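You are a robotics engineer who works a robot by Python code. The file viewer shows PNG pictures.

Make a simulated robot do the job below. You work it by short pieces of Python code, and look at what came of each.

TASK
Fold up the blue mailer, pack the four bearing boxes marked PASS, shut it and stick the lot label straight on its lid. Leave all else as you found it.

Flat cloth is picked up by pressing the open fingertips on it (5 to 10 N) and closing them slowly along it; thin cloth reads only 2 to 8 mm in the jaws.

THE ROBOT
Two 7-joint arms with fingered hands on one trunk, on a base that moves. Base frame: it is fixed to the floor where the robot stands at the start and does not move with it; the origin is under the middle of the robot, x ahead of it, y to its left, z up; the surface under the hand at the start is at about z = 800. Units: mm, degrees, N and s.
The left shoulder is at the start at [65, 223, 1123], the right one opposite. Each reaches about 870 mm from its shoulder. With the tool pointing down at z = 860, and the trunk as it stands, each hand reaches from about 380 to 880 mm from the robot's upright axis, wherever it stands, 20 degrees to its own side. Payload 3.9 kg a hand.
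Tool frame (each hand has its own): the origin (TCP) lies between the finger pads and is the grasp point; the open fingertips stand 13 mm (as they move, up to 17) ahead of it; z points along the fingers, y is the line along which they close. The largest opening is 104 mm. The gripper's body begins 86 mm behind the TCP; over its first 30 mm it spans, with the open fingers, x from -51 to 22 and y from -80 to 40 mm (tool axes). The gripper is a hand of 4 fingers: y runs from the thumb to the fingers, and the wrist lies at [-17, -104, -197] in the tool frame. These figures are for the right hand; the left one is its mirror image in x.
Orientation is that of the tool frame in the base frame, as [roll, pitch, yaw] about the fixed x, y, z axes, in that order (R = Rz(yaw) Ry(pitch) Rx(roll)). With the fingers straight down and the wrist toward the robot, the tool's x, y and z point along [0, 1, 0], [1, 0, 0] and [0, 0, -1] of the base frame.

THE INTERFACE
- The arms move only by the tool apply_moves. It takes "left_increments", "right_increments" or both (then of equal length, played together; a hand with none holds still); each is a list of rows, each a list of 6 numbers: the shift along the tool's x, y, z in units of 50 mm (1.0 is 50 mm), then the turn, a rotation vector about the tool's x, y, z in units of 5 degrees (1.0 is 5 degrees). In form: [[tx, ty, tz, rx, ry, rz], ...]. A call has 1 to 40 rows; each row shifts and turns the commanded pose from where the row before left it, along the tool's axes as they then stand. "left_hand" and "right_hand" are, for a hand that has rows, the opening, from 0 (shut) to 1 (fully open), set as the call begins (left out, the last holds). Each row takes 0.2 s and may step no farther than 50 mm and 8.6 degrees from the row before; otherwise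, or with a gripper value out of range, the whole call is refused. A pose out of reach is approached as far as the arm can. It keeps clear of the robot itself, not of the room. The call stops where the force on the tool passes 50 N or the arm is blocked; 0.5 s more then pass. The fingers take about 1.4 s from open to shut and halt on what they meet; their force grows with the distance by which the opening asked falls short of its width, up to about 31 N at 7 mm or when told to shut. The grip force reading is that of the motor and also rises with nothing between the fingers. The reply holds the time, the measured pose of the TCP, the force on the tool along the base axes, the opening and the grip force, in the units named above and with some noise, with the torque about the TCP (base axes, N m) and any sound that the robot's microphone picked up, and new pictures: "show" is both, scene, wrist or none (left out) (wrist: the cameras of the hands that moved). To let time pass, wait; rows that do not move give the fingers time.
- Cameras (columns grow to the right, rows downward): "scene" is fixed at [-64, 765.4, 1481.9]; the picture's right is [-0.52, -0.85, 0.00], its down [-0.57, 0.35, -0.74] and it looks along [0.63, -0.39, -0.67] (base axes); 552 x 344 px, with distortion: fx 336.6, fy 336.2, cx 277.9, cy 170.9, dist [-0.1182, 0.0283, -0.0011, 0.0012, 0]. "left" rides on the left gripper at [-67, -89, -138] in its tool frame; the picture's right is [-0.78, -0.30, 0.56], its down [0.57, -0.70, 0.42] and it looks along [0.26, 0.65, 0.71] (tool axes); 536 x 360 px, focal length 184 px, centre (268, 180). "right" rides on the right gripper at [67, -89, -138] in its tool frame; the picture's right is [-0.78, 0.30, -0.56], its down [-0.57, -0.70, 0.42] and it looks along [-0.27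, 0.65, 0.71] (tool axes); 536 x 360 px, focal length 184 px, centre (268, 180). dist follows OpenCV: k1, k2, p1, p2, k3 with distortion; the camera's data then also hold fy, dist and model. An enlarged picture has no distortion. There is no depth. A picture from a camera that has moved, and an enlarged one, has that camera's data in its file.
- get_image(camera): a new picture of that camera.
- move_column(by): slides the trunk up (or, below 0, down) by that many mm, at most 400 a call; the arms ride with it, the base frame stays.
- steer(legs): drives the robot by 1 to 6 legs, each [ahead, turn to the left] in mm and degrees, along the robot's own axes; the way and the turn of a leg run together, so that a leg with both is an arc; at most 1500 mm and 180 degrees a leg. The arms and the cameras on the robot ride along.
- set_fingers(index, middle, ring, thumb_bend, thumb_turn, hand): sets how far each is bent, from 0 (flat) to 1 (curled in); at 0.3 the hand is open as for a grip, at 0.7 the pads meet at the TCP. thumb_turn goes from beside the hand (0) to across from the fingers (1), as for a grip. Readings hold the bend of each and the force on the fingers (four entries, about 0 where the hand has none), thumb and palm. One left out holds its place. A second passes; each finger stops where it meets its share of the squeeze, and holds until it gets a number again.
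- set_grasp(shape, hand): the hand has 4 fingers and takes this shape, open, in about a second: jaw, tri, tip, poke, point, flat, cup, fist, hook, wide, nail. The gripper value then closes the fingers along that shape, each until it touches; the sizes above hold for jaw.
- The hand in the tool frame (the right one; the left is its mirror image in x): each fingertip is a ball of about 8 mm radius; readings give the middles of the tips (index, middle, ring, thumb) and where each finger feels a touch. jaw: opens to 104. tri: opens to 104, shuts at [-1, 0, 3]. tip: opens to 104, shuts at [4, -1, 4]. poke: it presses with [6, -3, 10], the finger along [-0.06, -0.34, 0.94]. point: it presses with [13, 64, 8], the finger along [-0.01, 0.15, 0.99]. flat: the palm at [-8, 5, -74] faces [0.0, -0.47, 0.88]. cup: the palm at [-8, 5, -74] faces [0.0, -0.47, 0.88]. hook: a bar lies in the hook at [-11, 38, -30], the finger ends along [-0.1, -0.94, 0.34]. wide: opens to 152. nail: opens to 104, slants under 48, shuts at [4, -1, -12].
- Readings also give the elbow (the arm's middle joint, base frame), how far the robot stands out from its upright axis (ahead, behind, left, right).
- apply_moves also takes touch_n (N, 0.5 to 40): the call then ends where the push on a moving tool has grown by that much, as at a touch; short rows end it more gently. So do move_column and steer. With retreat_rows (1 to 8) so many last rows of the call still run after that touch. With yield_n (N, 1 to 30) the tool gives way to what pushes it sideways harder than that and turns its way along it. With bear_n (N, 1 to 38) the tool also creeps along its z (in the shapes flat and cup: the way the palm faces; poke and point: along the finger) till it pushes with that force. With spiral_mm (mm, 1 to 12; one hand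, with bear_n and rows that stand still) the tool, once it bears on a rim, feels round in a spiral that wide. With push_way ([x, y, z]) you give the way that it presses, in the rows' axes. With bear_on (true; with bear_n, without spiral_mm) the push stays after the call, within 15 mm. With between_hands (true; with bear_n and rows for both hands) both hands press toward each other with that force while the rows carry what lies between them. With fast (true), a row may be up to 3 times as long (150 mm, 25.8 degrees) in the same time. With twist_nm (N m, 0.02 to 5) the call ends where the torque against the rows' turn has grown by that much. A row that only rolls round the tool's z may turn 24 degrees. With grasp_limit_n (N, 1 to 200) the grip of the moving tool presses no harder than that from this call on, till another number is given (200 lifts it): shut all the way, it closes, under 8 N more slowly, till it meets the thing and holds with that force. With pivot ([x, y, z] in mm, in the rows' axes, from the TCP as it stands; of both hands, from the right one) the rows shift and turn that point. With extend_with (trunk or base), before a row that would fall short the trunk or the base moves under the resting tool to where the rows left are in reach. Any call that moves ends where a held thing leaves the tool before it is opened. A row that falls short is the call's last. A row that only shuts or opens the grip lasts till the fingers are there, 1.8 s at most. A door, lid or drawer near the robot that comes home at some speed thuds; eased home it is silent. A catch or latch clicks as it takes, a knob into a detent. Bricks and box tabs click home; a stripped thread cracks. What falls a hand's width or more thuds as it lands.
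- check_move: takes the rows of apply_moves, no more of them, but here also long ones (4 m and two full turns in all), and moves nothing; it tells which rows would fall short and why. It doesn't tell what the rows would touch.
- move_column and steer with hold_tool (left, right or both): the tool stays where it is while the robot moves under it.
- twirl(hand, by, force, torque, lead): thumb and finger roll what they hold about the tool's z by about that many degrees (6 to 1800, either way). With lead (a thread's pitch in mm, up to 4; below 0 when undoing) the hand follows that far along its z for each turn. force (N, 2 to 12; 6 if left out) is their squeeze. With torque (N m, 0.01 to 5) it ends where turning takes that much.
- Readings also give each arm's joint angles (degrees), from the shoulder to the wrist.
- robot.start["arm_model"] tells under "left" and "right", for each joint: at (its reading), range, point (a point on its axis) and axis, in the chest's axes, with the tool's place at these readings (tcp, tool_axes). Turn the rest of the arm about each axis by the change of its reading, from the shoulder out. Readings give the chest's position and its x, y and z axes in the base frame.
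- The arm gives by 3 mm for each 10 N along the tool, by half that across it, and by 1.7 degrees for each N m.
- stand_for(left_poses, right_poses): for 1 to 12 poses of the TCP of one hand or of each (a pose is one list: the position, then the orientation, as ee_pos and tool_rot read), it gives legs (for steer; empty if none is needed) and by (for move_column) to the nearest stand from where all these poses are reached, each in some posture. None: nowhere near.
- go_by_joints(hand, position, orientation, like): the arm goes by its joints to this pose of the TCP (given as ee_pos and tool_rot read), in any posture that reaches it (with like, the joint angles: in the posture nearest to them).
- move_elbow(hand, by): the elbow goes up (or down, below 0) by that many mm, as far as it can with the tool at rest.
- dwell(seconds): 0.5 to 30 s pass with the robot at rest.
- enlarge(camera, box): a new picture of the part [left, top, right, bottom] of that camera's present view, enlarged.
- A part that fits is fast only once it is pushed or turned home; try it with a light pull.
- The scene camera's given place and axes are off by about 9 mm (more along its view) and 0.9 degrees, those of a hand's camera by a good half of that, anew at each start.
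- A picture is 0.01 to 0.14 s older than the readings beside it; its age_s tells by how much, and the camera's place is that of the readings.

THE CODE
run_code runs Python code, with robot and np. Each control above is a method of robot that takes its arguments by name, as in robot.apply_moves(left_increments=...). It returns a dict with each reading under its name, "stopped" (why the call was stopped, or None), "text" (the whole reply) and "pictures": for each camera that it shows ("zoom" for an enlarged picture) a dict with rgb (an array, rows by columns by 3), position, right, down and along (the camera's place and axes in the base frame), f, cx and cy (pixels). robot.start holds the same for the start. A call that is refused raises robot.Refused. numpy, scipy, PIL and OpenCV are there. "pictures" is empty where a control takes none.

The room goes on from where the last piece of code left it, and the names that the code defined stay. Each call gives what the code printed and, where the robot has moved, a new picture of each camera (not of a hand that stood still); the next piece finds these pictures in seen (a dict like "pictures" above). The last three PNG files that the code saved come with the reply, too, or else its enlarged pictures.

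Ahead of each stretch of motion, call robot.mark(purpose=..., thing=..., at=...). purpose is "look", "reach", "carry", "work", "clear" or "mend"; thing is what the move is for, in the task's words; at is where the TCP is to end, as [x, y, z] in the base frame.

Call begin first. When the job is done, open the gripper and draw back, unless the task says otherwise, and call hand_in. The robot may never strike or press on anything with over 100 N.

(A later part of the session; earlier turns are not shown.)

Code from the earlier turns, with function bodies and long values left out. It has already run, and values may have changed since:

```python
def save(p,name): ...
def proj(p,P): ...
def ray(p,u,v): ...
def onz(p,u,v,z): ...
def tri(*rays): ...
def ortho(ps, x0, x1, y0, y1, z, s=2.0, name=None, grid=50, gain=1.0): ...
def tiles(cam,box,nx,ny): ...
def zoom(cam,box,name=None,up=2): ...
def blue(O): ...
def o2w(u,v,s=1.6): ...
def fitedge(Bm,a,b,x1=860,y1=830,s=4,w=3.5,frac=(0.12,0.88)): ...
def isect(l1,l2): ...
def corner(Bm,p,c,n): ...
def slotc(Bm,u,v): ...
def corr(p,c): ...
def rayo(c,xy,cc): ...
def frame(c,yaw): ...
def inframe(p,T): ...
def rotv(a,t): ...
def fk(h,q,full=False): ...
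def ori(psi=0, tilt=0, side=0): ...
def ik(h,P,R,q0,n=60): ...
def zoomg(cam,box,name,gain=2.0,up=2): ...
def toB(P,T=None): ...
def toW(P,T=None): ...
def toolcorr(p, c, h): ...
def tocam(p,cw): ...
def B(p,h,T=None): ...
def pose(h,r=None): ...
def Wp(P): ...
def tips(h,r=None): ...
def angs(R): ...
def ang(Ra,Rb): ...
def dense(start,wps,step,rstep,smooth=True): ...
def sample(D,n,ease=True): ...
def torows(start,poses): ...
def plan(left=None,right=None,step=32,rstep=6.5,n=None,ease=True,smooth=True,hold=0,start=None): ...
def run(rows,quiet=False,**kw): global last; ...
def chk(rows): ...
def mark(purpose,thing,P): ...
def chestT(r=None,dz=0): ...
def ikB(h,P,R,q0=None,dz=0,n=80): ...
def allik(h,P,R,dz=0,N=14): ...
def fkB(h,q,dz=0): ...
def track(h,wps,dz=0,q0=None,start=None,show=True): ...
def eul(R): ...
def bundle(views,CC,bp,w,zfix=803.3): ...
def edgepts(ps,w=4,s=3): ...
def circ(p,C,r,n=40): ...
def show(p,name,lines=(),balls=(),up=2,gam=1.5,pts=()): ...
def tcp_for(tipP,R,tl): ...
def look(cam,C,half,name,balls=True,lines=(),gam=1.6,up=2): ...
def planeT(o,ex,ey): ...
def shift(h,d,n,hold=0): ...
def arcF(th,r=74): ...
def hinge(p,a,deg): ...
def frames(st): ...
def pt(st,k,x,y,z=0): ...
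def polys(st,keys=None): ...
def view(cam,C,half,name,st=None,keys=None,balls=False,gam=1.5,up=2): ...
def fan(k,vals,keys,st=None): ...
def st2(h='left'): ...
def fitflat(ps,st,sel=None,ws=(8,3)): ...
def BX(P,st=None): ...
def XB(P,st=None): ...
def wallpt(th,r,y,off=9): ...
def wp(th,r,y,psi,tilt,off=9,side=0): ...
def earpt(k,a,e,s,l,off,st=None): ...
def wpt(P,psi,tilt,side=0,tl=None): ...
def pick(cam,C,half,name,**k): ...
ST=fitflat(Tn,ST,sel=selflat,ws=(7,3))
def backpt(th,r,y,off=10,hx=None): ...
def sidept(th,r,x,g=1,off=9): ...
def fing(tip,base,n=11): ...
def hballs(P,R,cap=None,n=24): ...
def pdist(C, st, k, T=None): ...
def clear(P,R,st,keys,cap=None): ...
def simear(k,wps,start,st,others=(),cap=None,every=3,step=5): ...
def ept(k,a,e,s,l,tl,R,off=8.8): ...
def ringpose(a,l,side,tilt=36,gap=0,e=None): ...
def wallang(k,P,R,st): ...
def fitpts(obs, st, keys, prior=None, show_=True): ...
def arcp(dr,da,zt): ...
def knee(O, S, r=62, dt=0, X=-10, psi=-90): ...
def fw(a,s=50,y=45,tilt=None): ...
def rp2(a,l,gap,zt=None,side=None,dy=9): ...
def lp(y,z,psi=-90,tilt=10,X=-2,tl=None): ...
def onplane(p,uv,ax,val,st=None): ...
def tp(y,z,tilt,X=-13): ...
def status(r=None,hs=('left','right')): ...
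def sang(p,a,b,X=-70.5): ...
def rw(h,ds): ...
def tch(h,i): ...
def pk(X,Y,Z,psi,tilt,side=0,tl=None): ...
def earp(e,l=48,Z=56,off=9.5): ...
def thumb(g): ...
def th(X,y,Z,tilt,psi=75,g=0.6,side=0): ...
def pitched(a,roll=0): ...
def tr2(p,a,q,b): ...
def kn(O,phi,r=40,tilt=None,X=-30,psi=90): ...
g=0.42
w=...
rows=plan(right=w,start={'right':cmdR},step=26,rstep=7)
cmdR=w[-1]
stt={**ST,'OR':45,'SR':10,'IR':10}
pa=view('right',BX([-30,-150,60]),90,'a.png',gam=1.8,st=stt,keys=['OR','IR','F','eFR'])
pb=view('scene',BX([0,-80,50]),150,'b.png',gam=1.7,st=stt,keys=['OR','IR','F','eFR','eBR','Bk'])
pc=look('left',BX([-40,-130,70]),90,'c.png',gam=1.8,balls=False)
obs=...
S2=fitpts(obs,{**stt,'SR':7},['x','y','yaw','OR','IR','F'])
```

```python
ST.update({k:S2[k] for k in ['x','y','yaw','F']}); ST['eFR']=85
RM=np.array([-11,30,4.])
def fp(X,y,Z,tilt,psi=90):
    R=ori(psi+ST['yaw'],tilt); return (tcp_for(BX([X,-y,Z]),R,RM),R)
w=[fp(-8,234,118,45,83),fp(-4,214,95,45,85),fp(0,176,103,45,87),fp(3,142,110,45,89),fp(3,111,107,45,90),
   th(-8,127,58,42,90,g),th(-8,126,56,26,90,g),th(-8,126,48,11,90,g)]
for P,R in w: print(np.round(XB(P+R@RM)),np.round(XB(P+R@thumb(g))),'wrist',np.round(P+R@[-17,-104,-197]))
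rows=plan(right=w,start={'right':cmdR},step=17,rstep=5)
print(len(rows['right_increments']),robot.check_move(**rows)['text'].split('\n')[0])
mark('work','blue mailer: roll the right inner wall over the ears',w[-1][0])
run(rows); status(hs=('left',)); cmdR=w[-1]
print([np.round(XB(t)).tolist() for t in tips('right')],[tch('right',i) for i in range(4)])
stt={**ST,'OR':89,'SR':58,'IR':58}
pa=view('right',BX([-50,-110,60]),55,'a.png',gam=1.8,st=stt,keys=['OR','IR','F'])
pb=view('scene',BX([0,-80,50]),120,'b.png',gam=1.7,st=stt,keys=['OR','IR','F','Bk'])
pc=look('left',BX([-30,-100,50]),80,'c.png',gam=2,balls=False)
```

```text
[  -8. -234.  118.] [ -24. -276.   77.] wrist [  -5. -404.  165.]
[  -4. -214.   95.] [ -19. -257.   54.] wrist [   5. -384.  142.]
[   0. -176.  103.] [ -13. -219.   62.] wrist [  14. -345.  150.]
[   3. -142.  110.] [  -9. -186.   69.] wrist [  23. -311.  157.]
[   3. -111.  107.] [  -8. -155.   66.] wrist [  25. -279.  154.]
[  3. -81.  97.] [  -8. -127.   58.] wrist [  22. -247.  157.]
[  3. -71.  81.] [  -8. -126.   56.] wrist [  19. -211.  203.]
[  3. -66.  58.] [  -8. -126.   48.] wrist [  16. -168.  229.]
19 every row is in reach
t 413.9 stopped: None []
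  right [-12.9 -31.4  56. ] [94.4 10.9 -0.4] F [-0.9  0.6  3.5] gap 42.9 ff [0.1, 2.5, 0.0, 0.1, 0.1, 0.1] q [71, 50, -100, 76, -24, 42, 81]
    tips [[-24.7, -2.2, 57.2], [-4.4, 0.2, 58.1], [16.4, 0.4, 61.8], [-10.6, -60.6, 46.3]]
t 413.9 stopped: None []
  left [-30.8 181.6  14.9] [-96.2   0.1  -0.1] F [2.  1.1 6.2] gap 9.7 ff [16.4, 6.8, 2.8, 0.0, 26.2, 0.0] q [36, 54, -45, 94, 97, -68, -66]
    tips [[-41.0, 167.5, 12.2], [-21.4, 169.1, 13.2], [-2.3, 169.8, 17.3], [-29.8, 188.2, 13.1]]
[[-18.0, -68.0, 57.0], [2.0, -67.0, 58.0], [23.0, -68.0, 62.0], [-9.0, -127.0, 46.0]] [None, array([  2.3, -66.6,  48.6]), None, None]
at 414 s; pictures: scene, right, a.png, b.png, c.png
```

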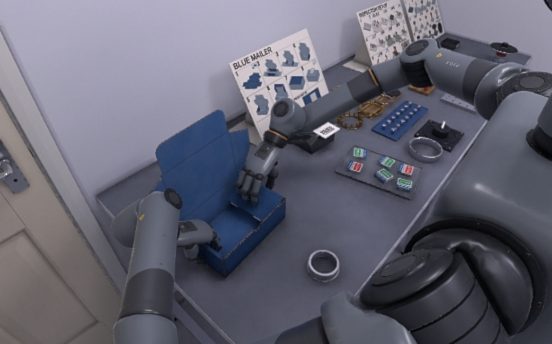

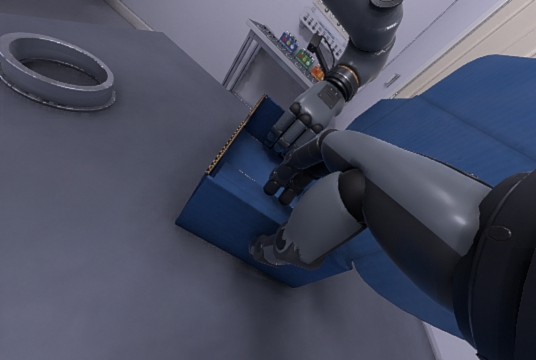

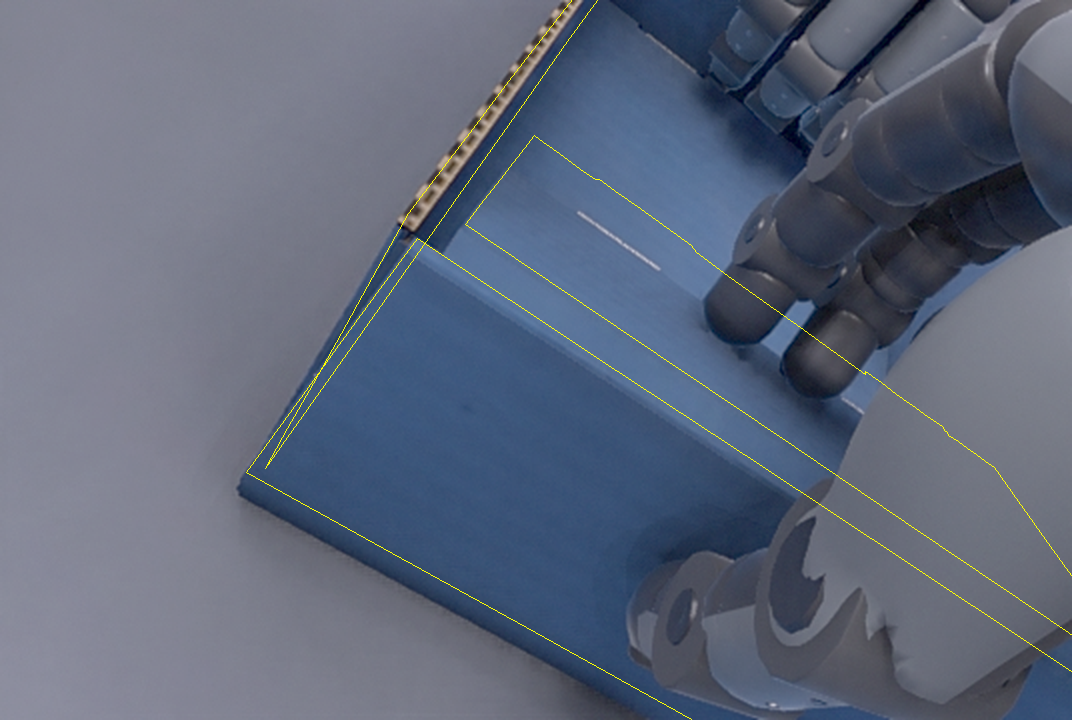

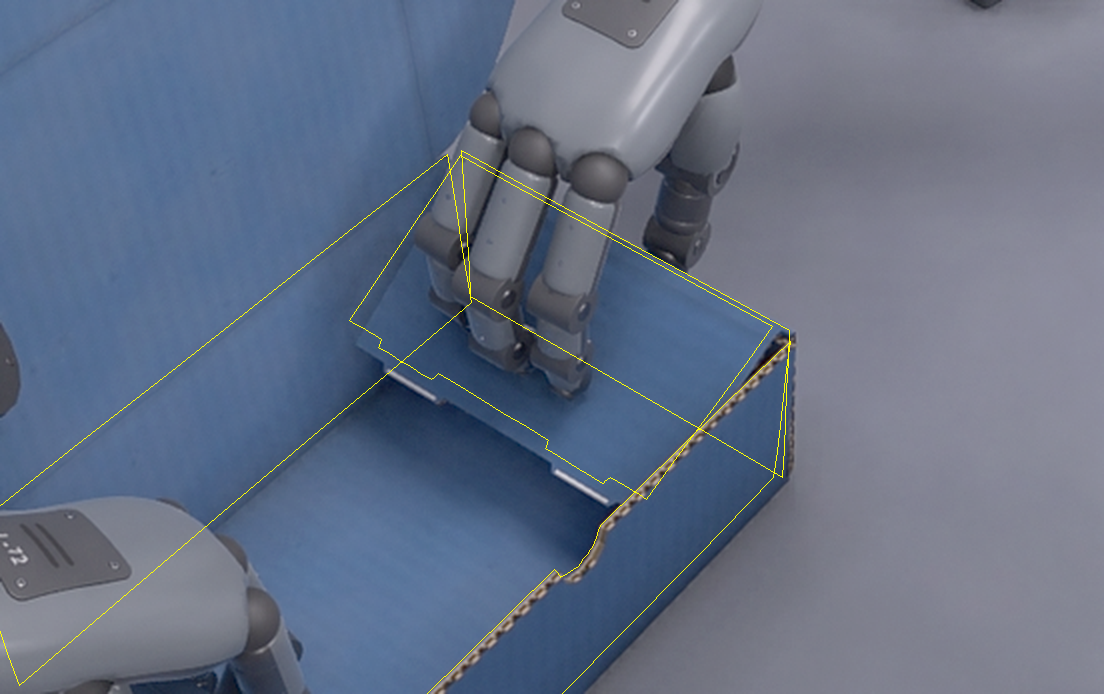

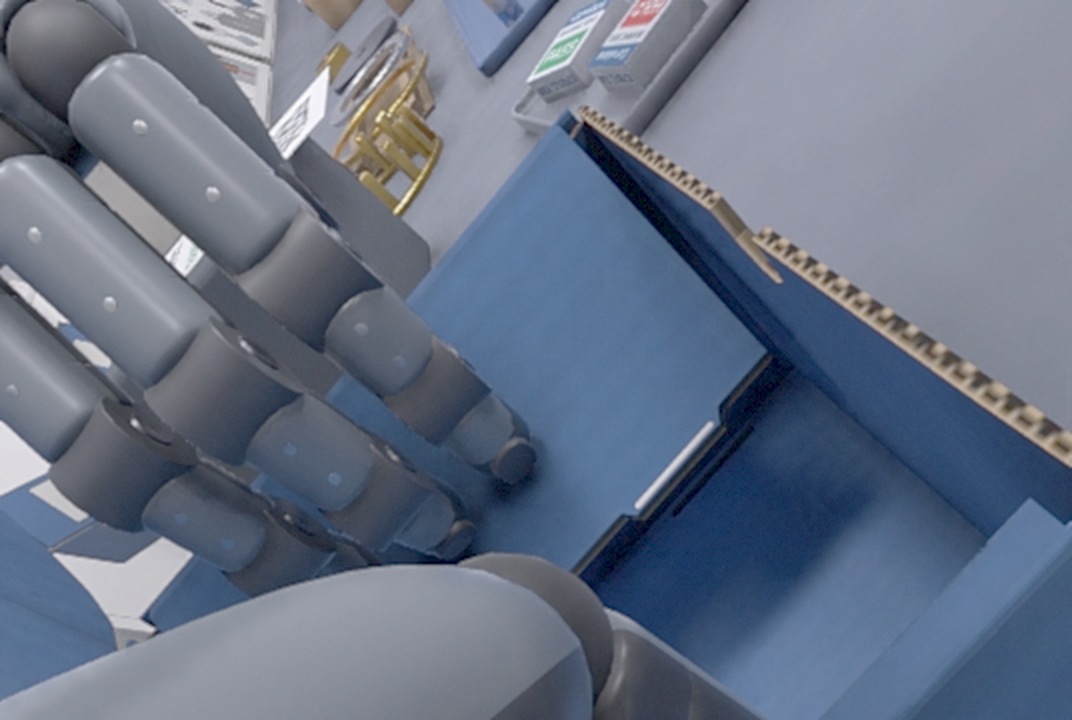

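```python
w=[th(-8,125.5,31,4,90,g)]
rows=plan(right=w,start={'right':cmdR},step=7,rstep=3,ease=False)
run(rows); cmdR=w[-1]
print([np.round(XB(t)).tolist() for t in tips('right')],[tch('right',i) for i in range(4)])
Rr=ori(90+ST['yaw'],0)
w=[(BX([-8,-103,28]),ori(90+ST['yaw'],2)),(BX([-8,-109,19]),Rr)]
rows=plan(right=w,start={'right':cmdR},n=4,ease=False,hold=3)
mark('work','blue mailer: press the right inner wall out against the ears',w[-1][0])
run(rows,right_hand=0.0,grasp_limit_n=12); cmdR=w[-1]; status(hs=('left',))
print([np.round(XB(t)).tolist() for t in tips('right')],[tch('right',i) for i in range(4)])
pa=look('right',BX([-66,-112,74]),20,'a.png',gam=1.9,balls=False)
pb=look('scene',BX([0,-105,40]),70,'b.png',gam=1.9,balls=False)
pc=look('left',BX([-40,-108,35]),55,'c.png',gam=2,balls=False)
```

```text
t 415.0 stopped: None []
  right [-13.  -30.5  35.8] [94.5  4.  -0.2] F [ 0.8 -0.6  2.5] gap 43.3 ff [0.2, 1.7, 0.1, 0.0, 0.3, 0.0] q [75, 47, -105, 75, -28, 40, 87]
    tips [[-24.8, -1.4, 33.4], [-4.8, 0.4, 33.4], [16.2, 1.8, 37.9], [-10.7, -60.7, 29.7]]
[[-18.0, -67.0, 33.0], [2.0, -67.0, 33.0], [23.0, -67.0, 38.0], [-9.0, -127.0, 30.0]] [array([-17.2, -72.1,  29.2]), array([  2.1, -71.7,  28.1]), None, None]
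t 416.4 stopped: None []
  right [-11.1 -44.   19.1] [94.6 -0.1 -0.1] F [-0.5  0.9  1.5] gap 36.2 ff [0.4, 0.1, 1.6, 0.0, 0.1, 0.0] q [76, 46, -108, 73, -30, 39, 88]
    tips [[-23.0, -15.1, 14.6], [-2.9, -13.2, 14.7], [18.4, -13.9, 19.9], [-10.4, -62.8, 16.5]]
t 416.4 stopped: None []
  left [-30.8 181.6  14.9] [-96.2   0.2  -0.1] F [ 2.  -0.4  6.6] gap 9.7 ff [16.6, 6.8, 3.0, 0.0, 26.2, 0.1] q [36, 54, -45, 94, 97, -68, -66]
    tips [[-41.0, 167.5, 12.2], [-21.4, 169.1, 13.2], [-2.3, 169.8, 17.3], [-29.8, 188.2, 13.0]]
[[-17.0, -81.0, 15.0], [3.0, -80.0, 15.0], [24.0, -83.0, 20.0], [-9.0, -129.0, 16.0]] [None, None, array([ 23. , -87.6,  15.9]), None]
at 417 s; pictures: scene, right, a.png, b.png, c.png
```

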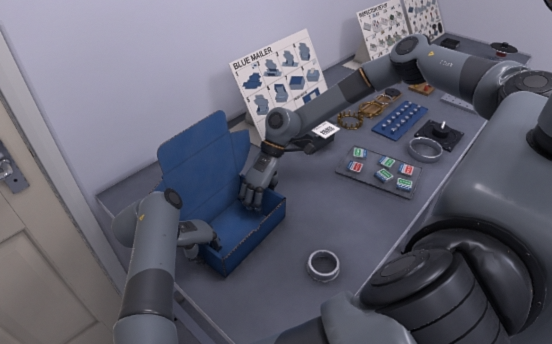

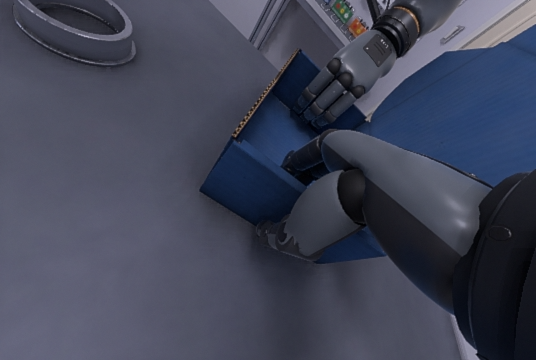

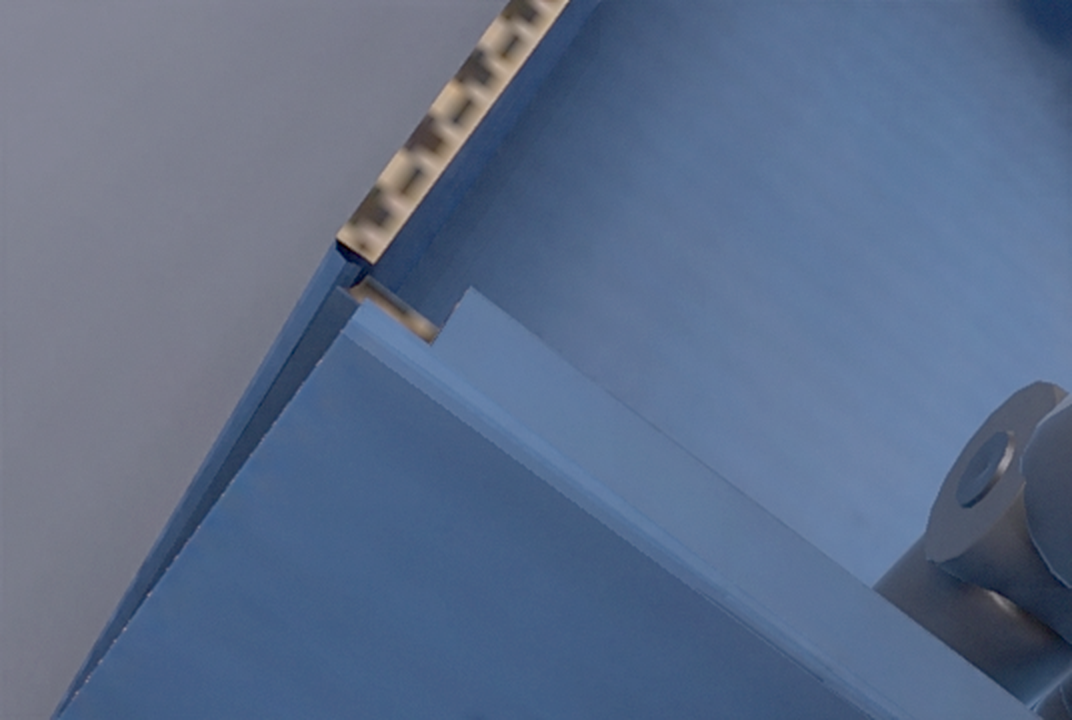

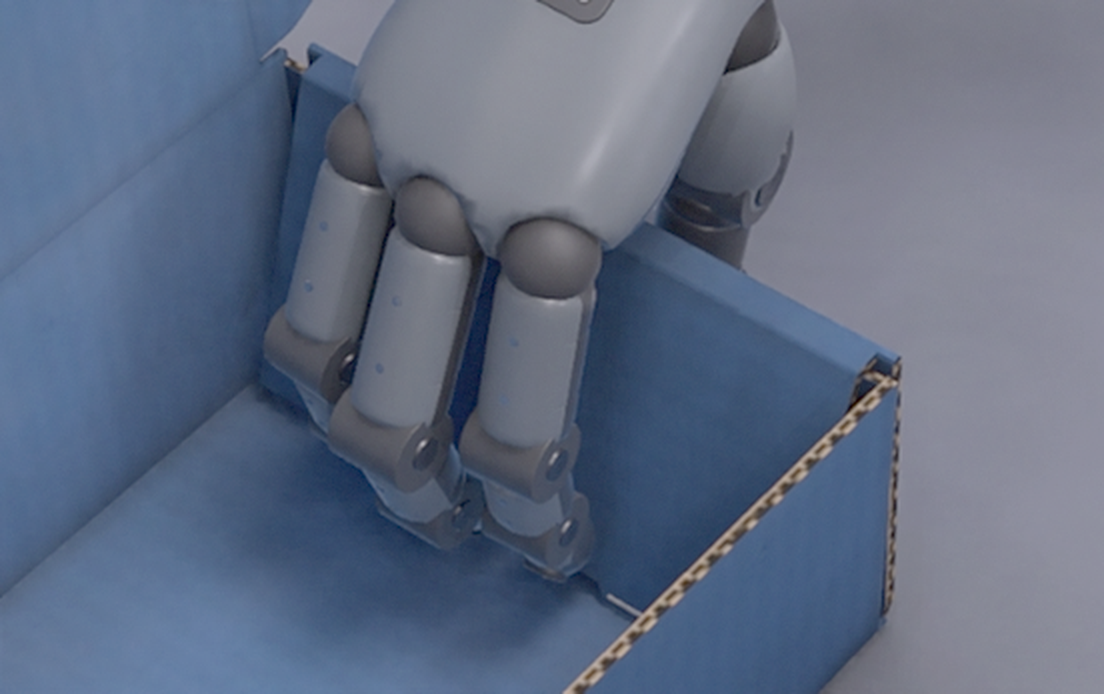

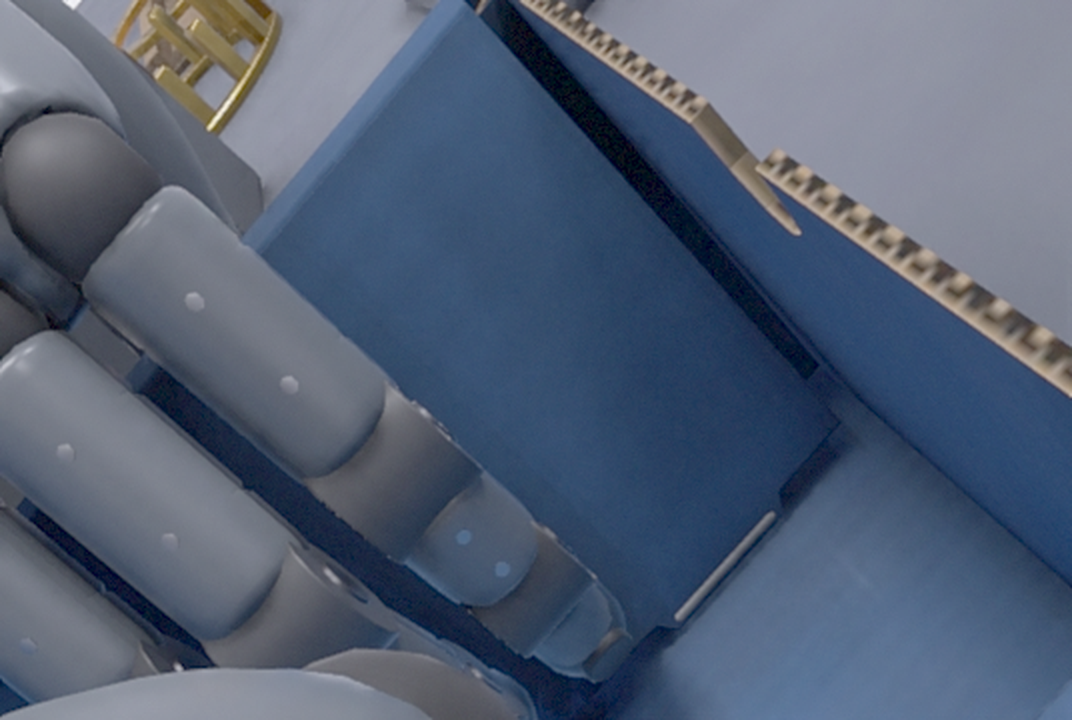

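```python
rows=rw('right',[(0,-1,0)]*3+[(0,0,0)]*3)
run(rows,right_hand=0.05,grasp_limit_n=200); status(hs=('left',))
print([np.round(XB(t)).tolist() for t in tips('right')],[tch('right',i) for i in range(4)])
pa=look('right',BX([-66,-112,74]),20,'a.png',gam=1.9,balls=False)
pb=look('scene',BX([0,-105,40]),70,'b.png',gam=1.9,balls=False)
pc=look('left',BX([-40,-108,20]),35,'c.png',gam=2,balls=False)
```

```text
t 418.7 stopped: None []
  right [-10.1 -51.7  18.3] [94.3 -0.3 -0.1] F [ 0.5 -9.3  0.2] gap 16.2 ff [10.5, 3.8, 1.9, 0.0, 24.7, 0.0] q [76, 46, -108, 73, -30, 40, 88]
    tips [[-17.8, -36.8, 16.5], [-0.1, -34.7, 16.3], [20.1, -32.4, 19.3], [-10.0, -55.6, 18.3]]
t 418.7 stopped: None []
  left [-31.  182.   14.6] [-96.1  -0.    0. ] F [0.3 4.  7.8] gap 9.2 ff [15.6, 6.2, 1.8, 0.0, 27.3, 0.0] q [36, 54, -45, 94, 97, -68, -66]
    tips [[-41.2, 167.8, 11.9], [-21.6, 169.5, 12.9], [-2.5, 170.2, 17.1], [-30.0, 188.5, 12.8]]
[[-14.0, -103.0, 16.0], [4.0, -102.0, 16.0], [24.0, -101.0, 19.0], [-8.0, -122.0, 18.0]] [array([ -14.9, -107.3,   15. ]), array([   3.9, -107.6,   16. ]), array([  23.3, -107.4,   19.4]), array([  -6.9, -117. ,   18.4])]
at 419 s; pictures: scene, right, a.png, b.png, c.png
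```

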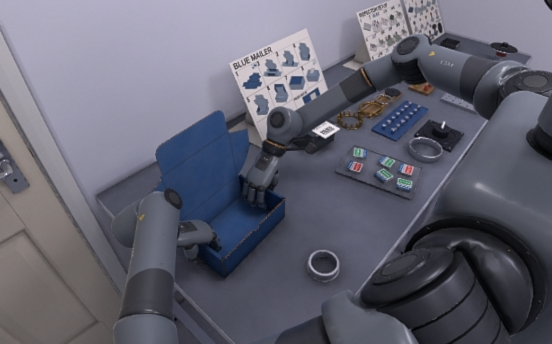

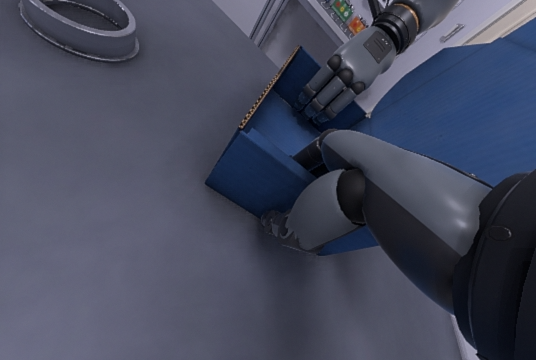

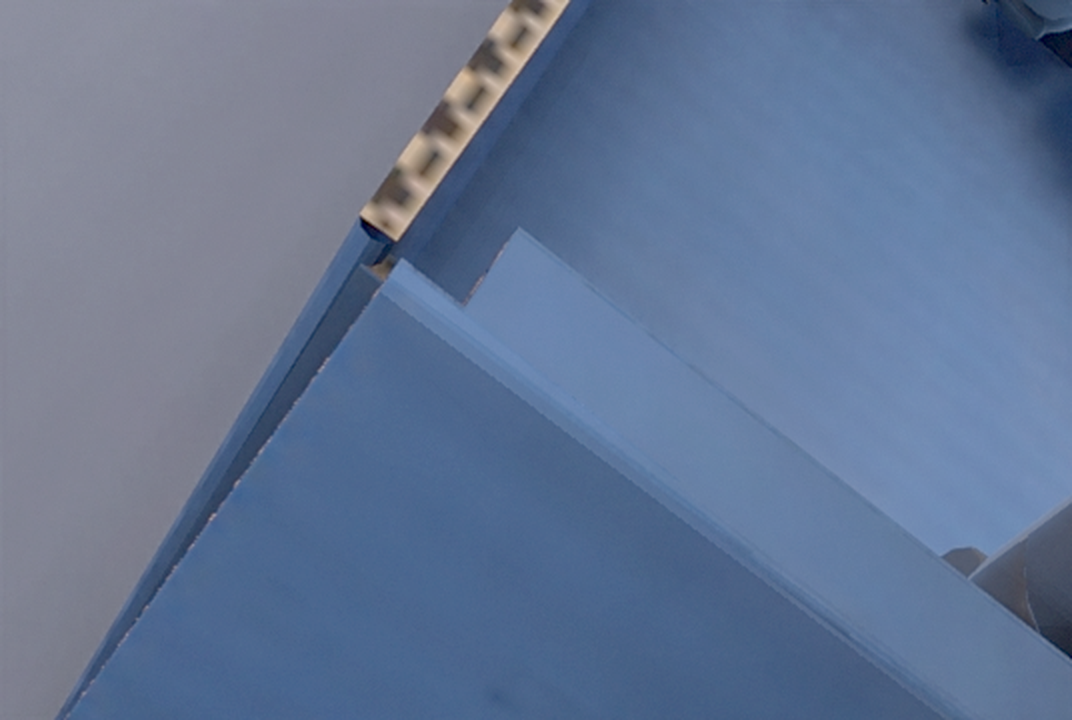

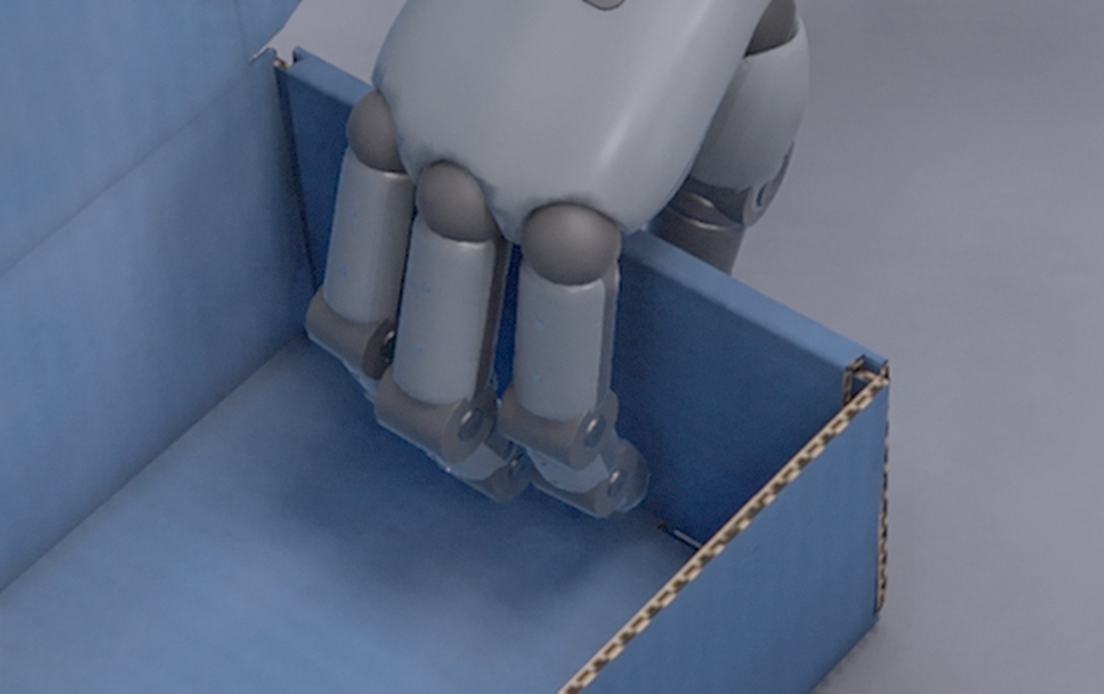

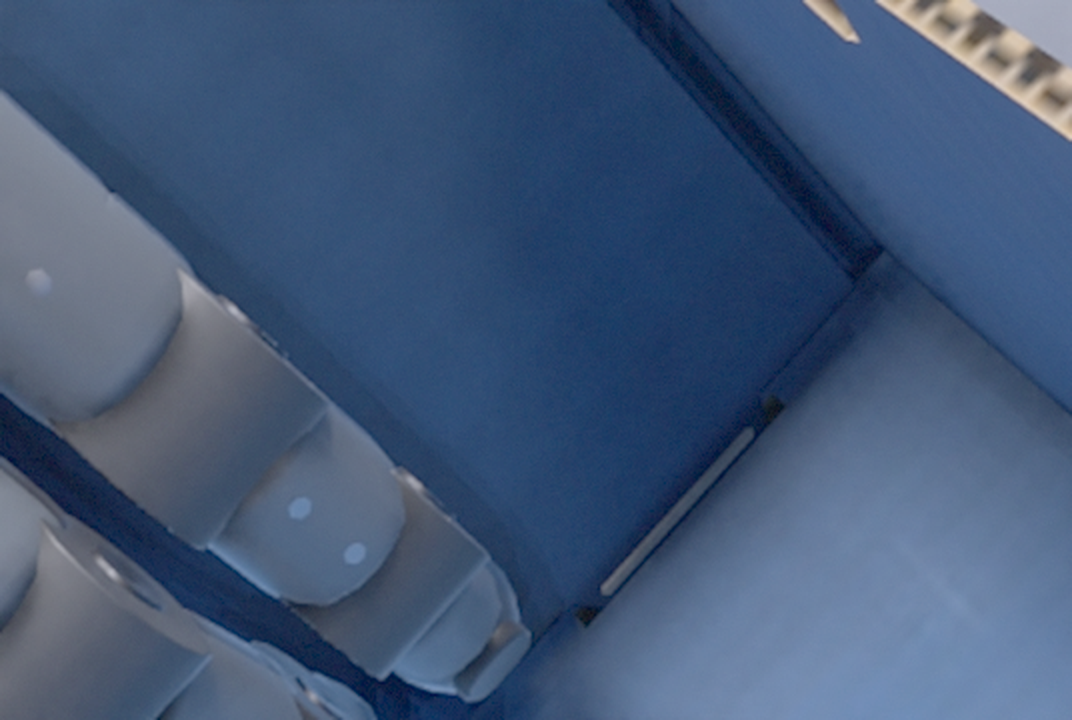

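```python
PL,RL=pose('left'); PR,RR=pose('right')
wl=[(PL+np.array([0,-1,4.]),RL),(PL+np.array([0,-2,45.]),RL),(PL+np.array([-8,-15,92.]),ori(-88,6,2)),(BX([-45,20,125]),ori(-62,20,7))]
r=plan(left=wl,step=28,rstep=7); r['left_increments']=[[0.]*6]*1+r['left_increments']; n=len(r['left_increments'])
r['right_increments']=rw('right',[(0,-1,-0.6)]*3)['right_increments']+[[0.]*6]*(n-3)
print(n,robot.check_move(**r)['text'].split('\n')[0])
mark('reach','blue mailer: top of the right inner wall',wl[-1][0])
run(r,left_hand=0.35,right_hand=0.0,grasp_limit_n=9)
print([np.round(XB(t)).tolist() for t in tips('right')],[tch('right',i) for i in range(4)])
pa=look('right',BX([-66,-112,74]),20,'a.png',gam=1.9,balls=False)
pb=look('scene',BX([0,0,40]),150,'b.png',gam=1.7,balls=False)
pc=look('right',BX([0,108,30]),70,'c.png',gam=2,balls=False)
```

```text
10 every row is in reach
t 421.2 stopped: None []
  left [-62.4  82.3 122.3] [-62.2  19.9   6.5] F [ 0.5  0.3 -0.1] gap 35.8 ff [0.0, 0.0, 0.0, 0.1, 0.1, 0.2] q [18, 63, -39, 130, 59, -34, -9]
    tips [[-58.3, 55.3, 126.6], [-41.5, 63.8, 128.6], [-23.1, 75.2, 134.7], [-72.4, 104.8, 110.3]]
  right [-11.  -50.8  17.6] [94.6 -0.2  0. ] F [-0.1  1.3  1.7] gap 14.2 ff [2.5, 1.9, 0.7, 0.0, 4.2, 0.1] q [76, 46, -108, 73, -30, 40, 88]
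    tips [[-19.8, -33.7, 12.8], [-1.7, -32.9, 14.9], [18.3, -31.8, 17.7], [-11.2, -55.5, 16.9]]
[[-16.0, -99.0, 13.0], [2.0, -100.0, 15.0], [23.0, -100.0, 18.0], [-9.0, -122.0, 17.0]] [array([ -16.8, -106.7,   14.6]), array([   3.5, -106. ,   15.2]), array([  22.4, -106.2,   17.5]), array([  -9.3, -115.2,   16.6])]
at 421 s; pictures: scene, left, a.png, b.png, c.png
```

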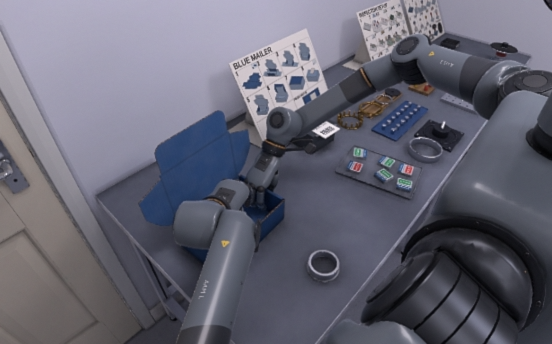

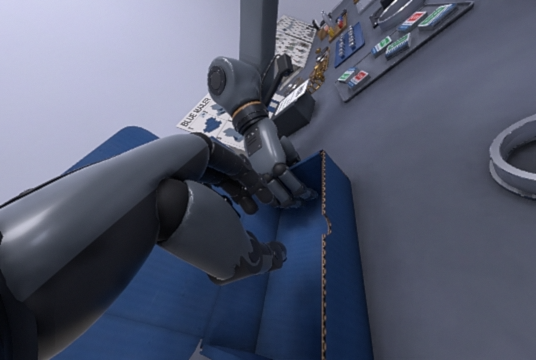

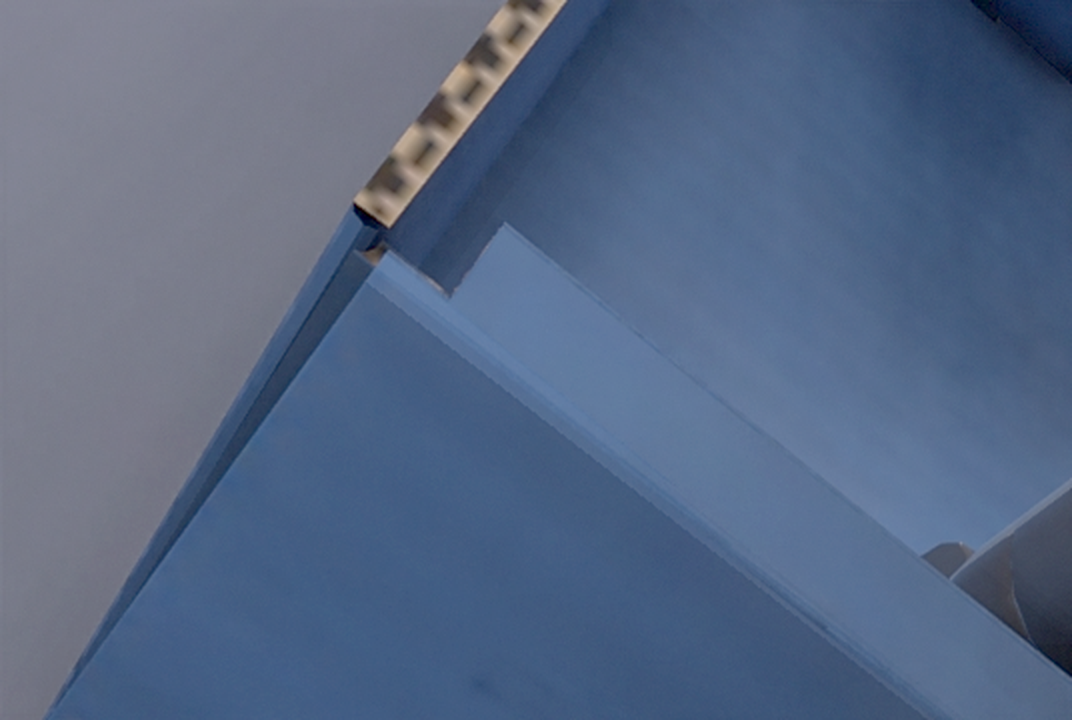

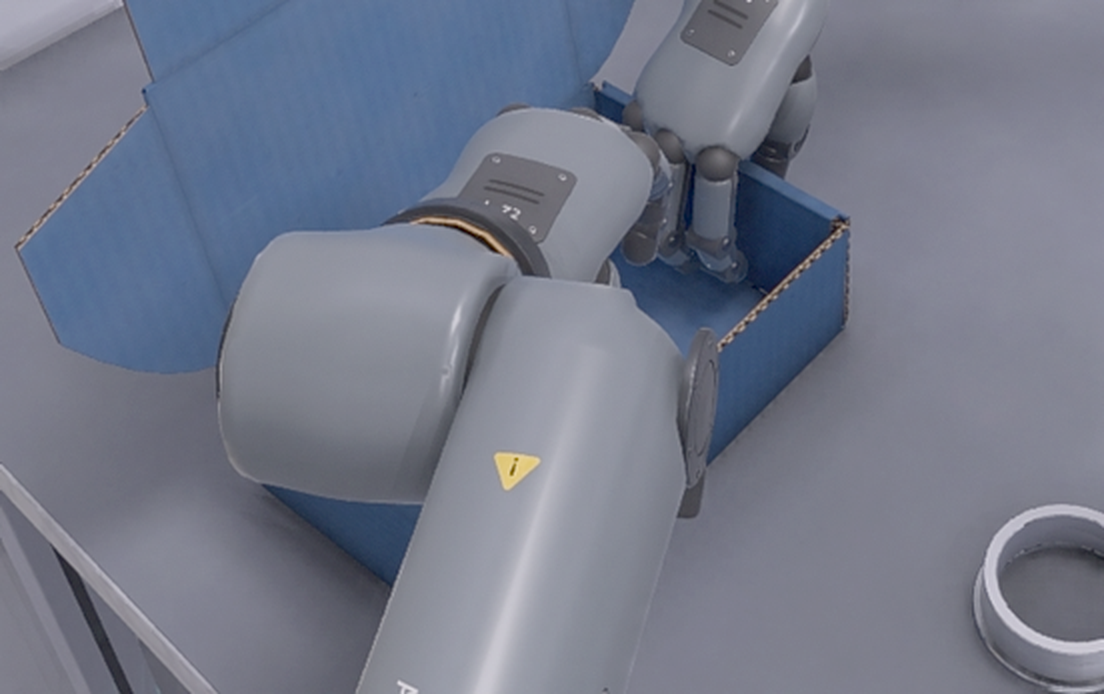

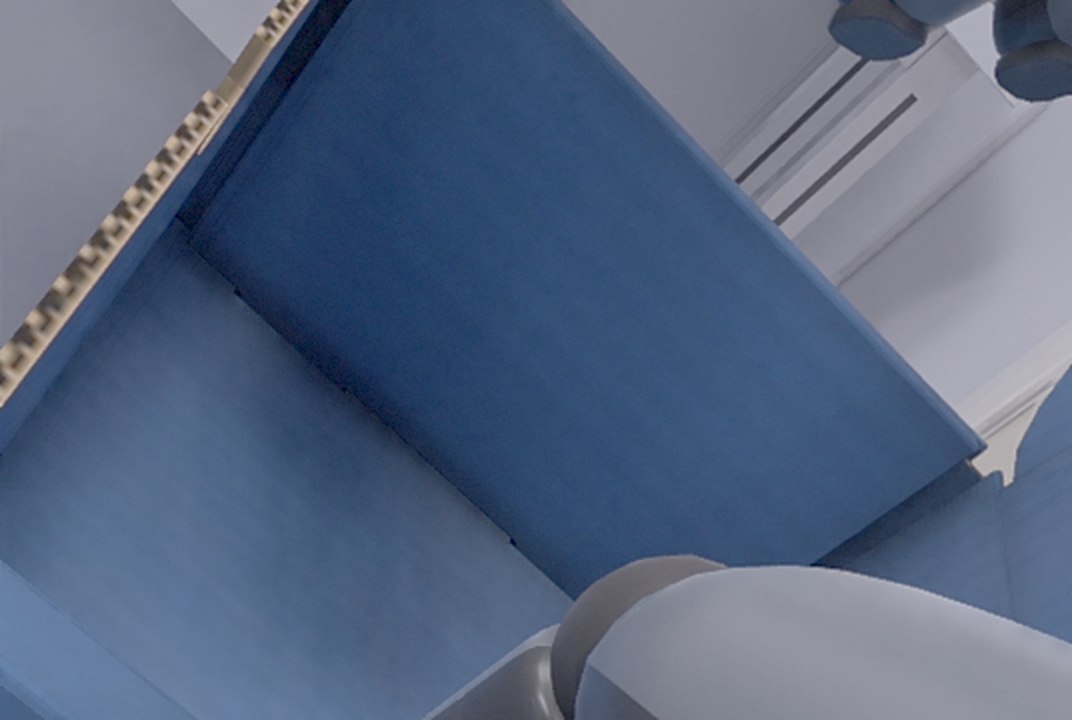

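```python
last=robot.set_grasp(shape='poke',hand='left'); print(last['left_fingertips'],last['left_bend'])
PKl=np.array([-6,-8,-1.])
Rk=ori(-55+ST['yaw'],27,10); Pk=tcp_for(BX([-57,-108.5,93]),Rk,PKl)
P,R=pose('left')
rows=plan(left=[(Pk+np.array([-3,35,22.]),Rk),(Pk,Rk)],step=28,hold=1)
print(len(rows['left_increments']),robot.check_move(**rows)['text'].split('\n')[0])
run(rows,grasp_limit_n=200); cmdL=(Pk,Rk)
print(XB(tips('left')[0]),last['left_fingertips'],last['left_bend'])
pa=look('right',BX([-60,-108,82]),25,'a.png',gam=1.9,balls=True)
pc=look('left',BX([-66,-110,77]),18,'c.png',gam=2,balls=True)
```

```text
[[-6.4, -4.9, 1.0], [11.1, -3.4, -43.9], [30.1, -7.2, -49.1], [-17.1, 1.5, -33.7]] [0.73, 0.92, 0.92, 1.0, 0.85]
7 every row is in reach
t 424.5 stopped: None []
  left [-51.4 -48.   96.8] [-50.1  27.2  10.1] F [-0.1  1.2  0.3] gap 0.0 ff [0.1, 0.1, 0.0, 0.0, 0.1, 0.0] q [12, 28, -48, 119, 8, -41, 10]
    tips [[-59.6, -45.9, 92.9], [-63.3, -26.5, 136.6], [-54.8, -11.0, 146.7], [-79.5, -48.0, 123.6]]
[ -56.25131605 -108.39440001   92.89061507] [[-5.6, -7.4, -0.5], [11.5, -3.9, -45.2], [29.5, -6.4, -54.4], [-16.6, -2.2, -35.1]] [0.74, 0.93, 0.95, 1.0, 0.85]
at 425 s; pictures: scene, left, a.png, c.png
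```

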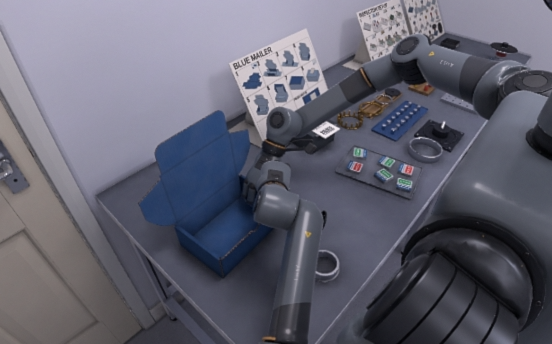

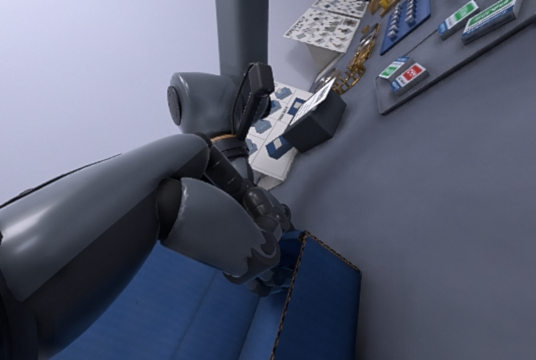

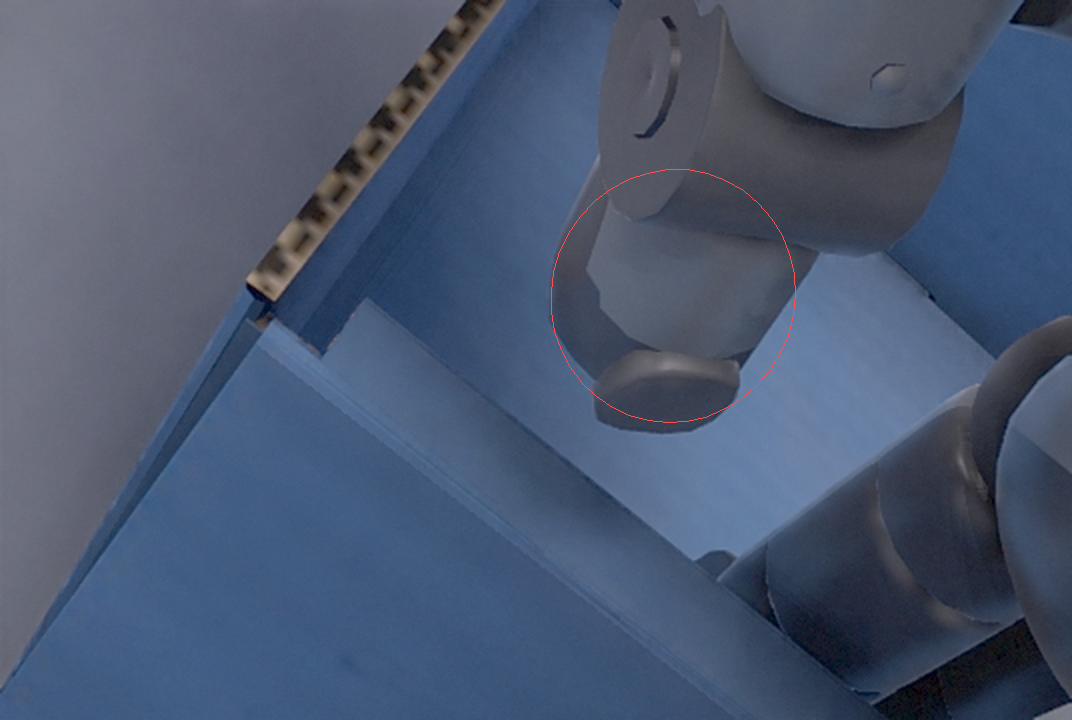

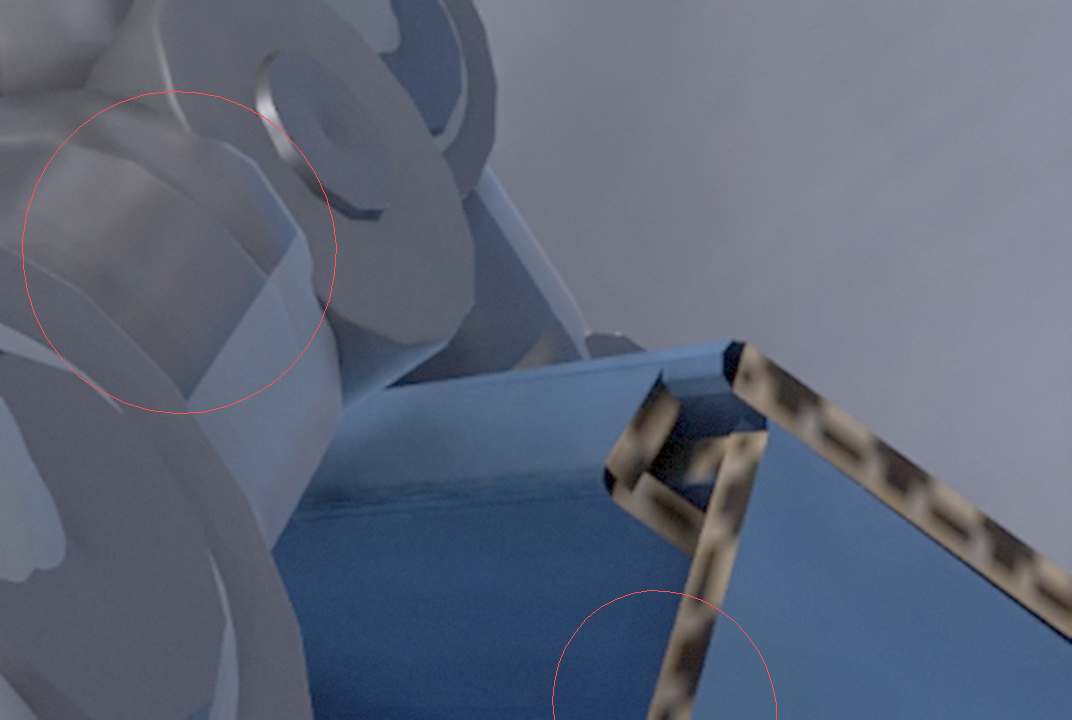

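```python
C=tr2(pa,(368,298),pc,(607,466)); sang(pc,(661,373),(606,466))
yr=XB(C)[1]; dy=np.clip(yr-0.7-XB(tips('left')[0])[1],-3,3); print(dy)
rows=rw('left',[(0,dy,-4),(0,0,-4),(0,0,-2.5),(-0.6,1.0,-2.5),(-0.8,1.4,-2.5),(0,0,0)])
mark('work','blue mailer: press the top of the right inner wall down',pose('left')[0]+[0,0,-14])
run(rows); status(hs=('right',))
print(XB(tips('left')[0]),tch('left',0),last['left_fingertips'][0],last['left_bend'])
pa=look('right',BX([-60,-108,80]),20,'a.png',gam=1.9,balls=False)
pc=look('left',BX([-66,-110,77]),18,'c.png',gam=2,balls=False)
```

```text
[ -71.4 -104.9   74.9] [0.2 0.2]
[ -70.5 -111.1   72.8] [ -70.5 -105.2   74.4] len 6.1 S 74.7
2.7471521732391295
t 426.2 stopped: None ['heard: click, click']
  left [-53.6 -43.4  84.1] [-50.2  27.3  10.1] F [-3.5  0.8  6.3] gap 0.0 ff [5.8, 0.1, 0.0, 0.0, 0.0, 0.0] q [10, 28, -48, 118, 8, -38, 9]
    tips [[-56.5, -51.3, 80.8], [-65.5, -21.9, 123.9], [-57.0, -6.4, 133.9], [-79.0, -37.2, 113.2]]
t 426.2 stopped: None ['heard: click, click']
  right [-11.5 -51.   19.6] [94.4 -0.2 -0.1] F [ 1.8 -1.   0.3] gap 14.0 ff [1.8, 1.5, 0.3, 0.1, 4.8, 0.0] q [76, 46, -108, 73, -30, 40, 88]
    tips [[-20.4, -34.5, 16.3], [-2.2, -33.2, 16.9], [17.9, -32.1, 19.8], [-11.3, -56.4, 18.1]]
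[ -53.61166923 -113.95158886   80.82950468] [ -53.  -115.    74.6] [-7.7, 2.8, 3.6] [0.7, 0.93, 0.95, 1.0, 0.96]
at 426 s; pictures: scene, left, a.png, c.png
```

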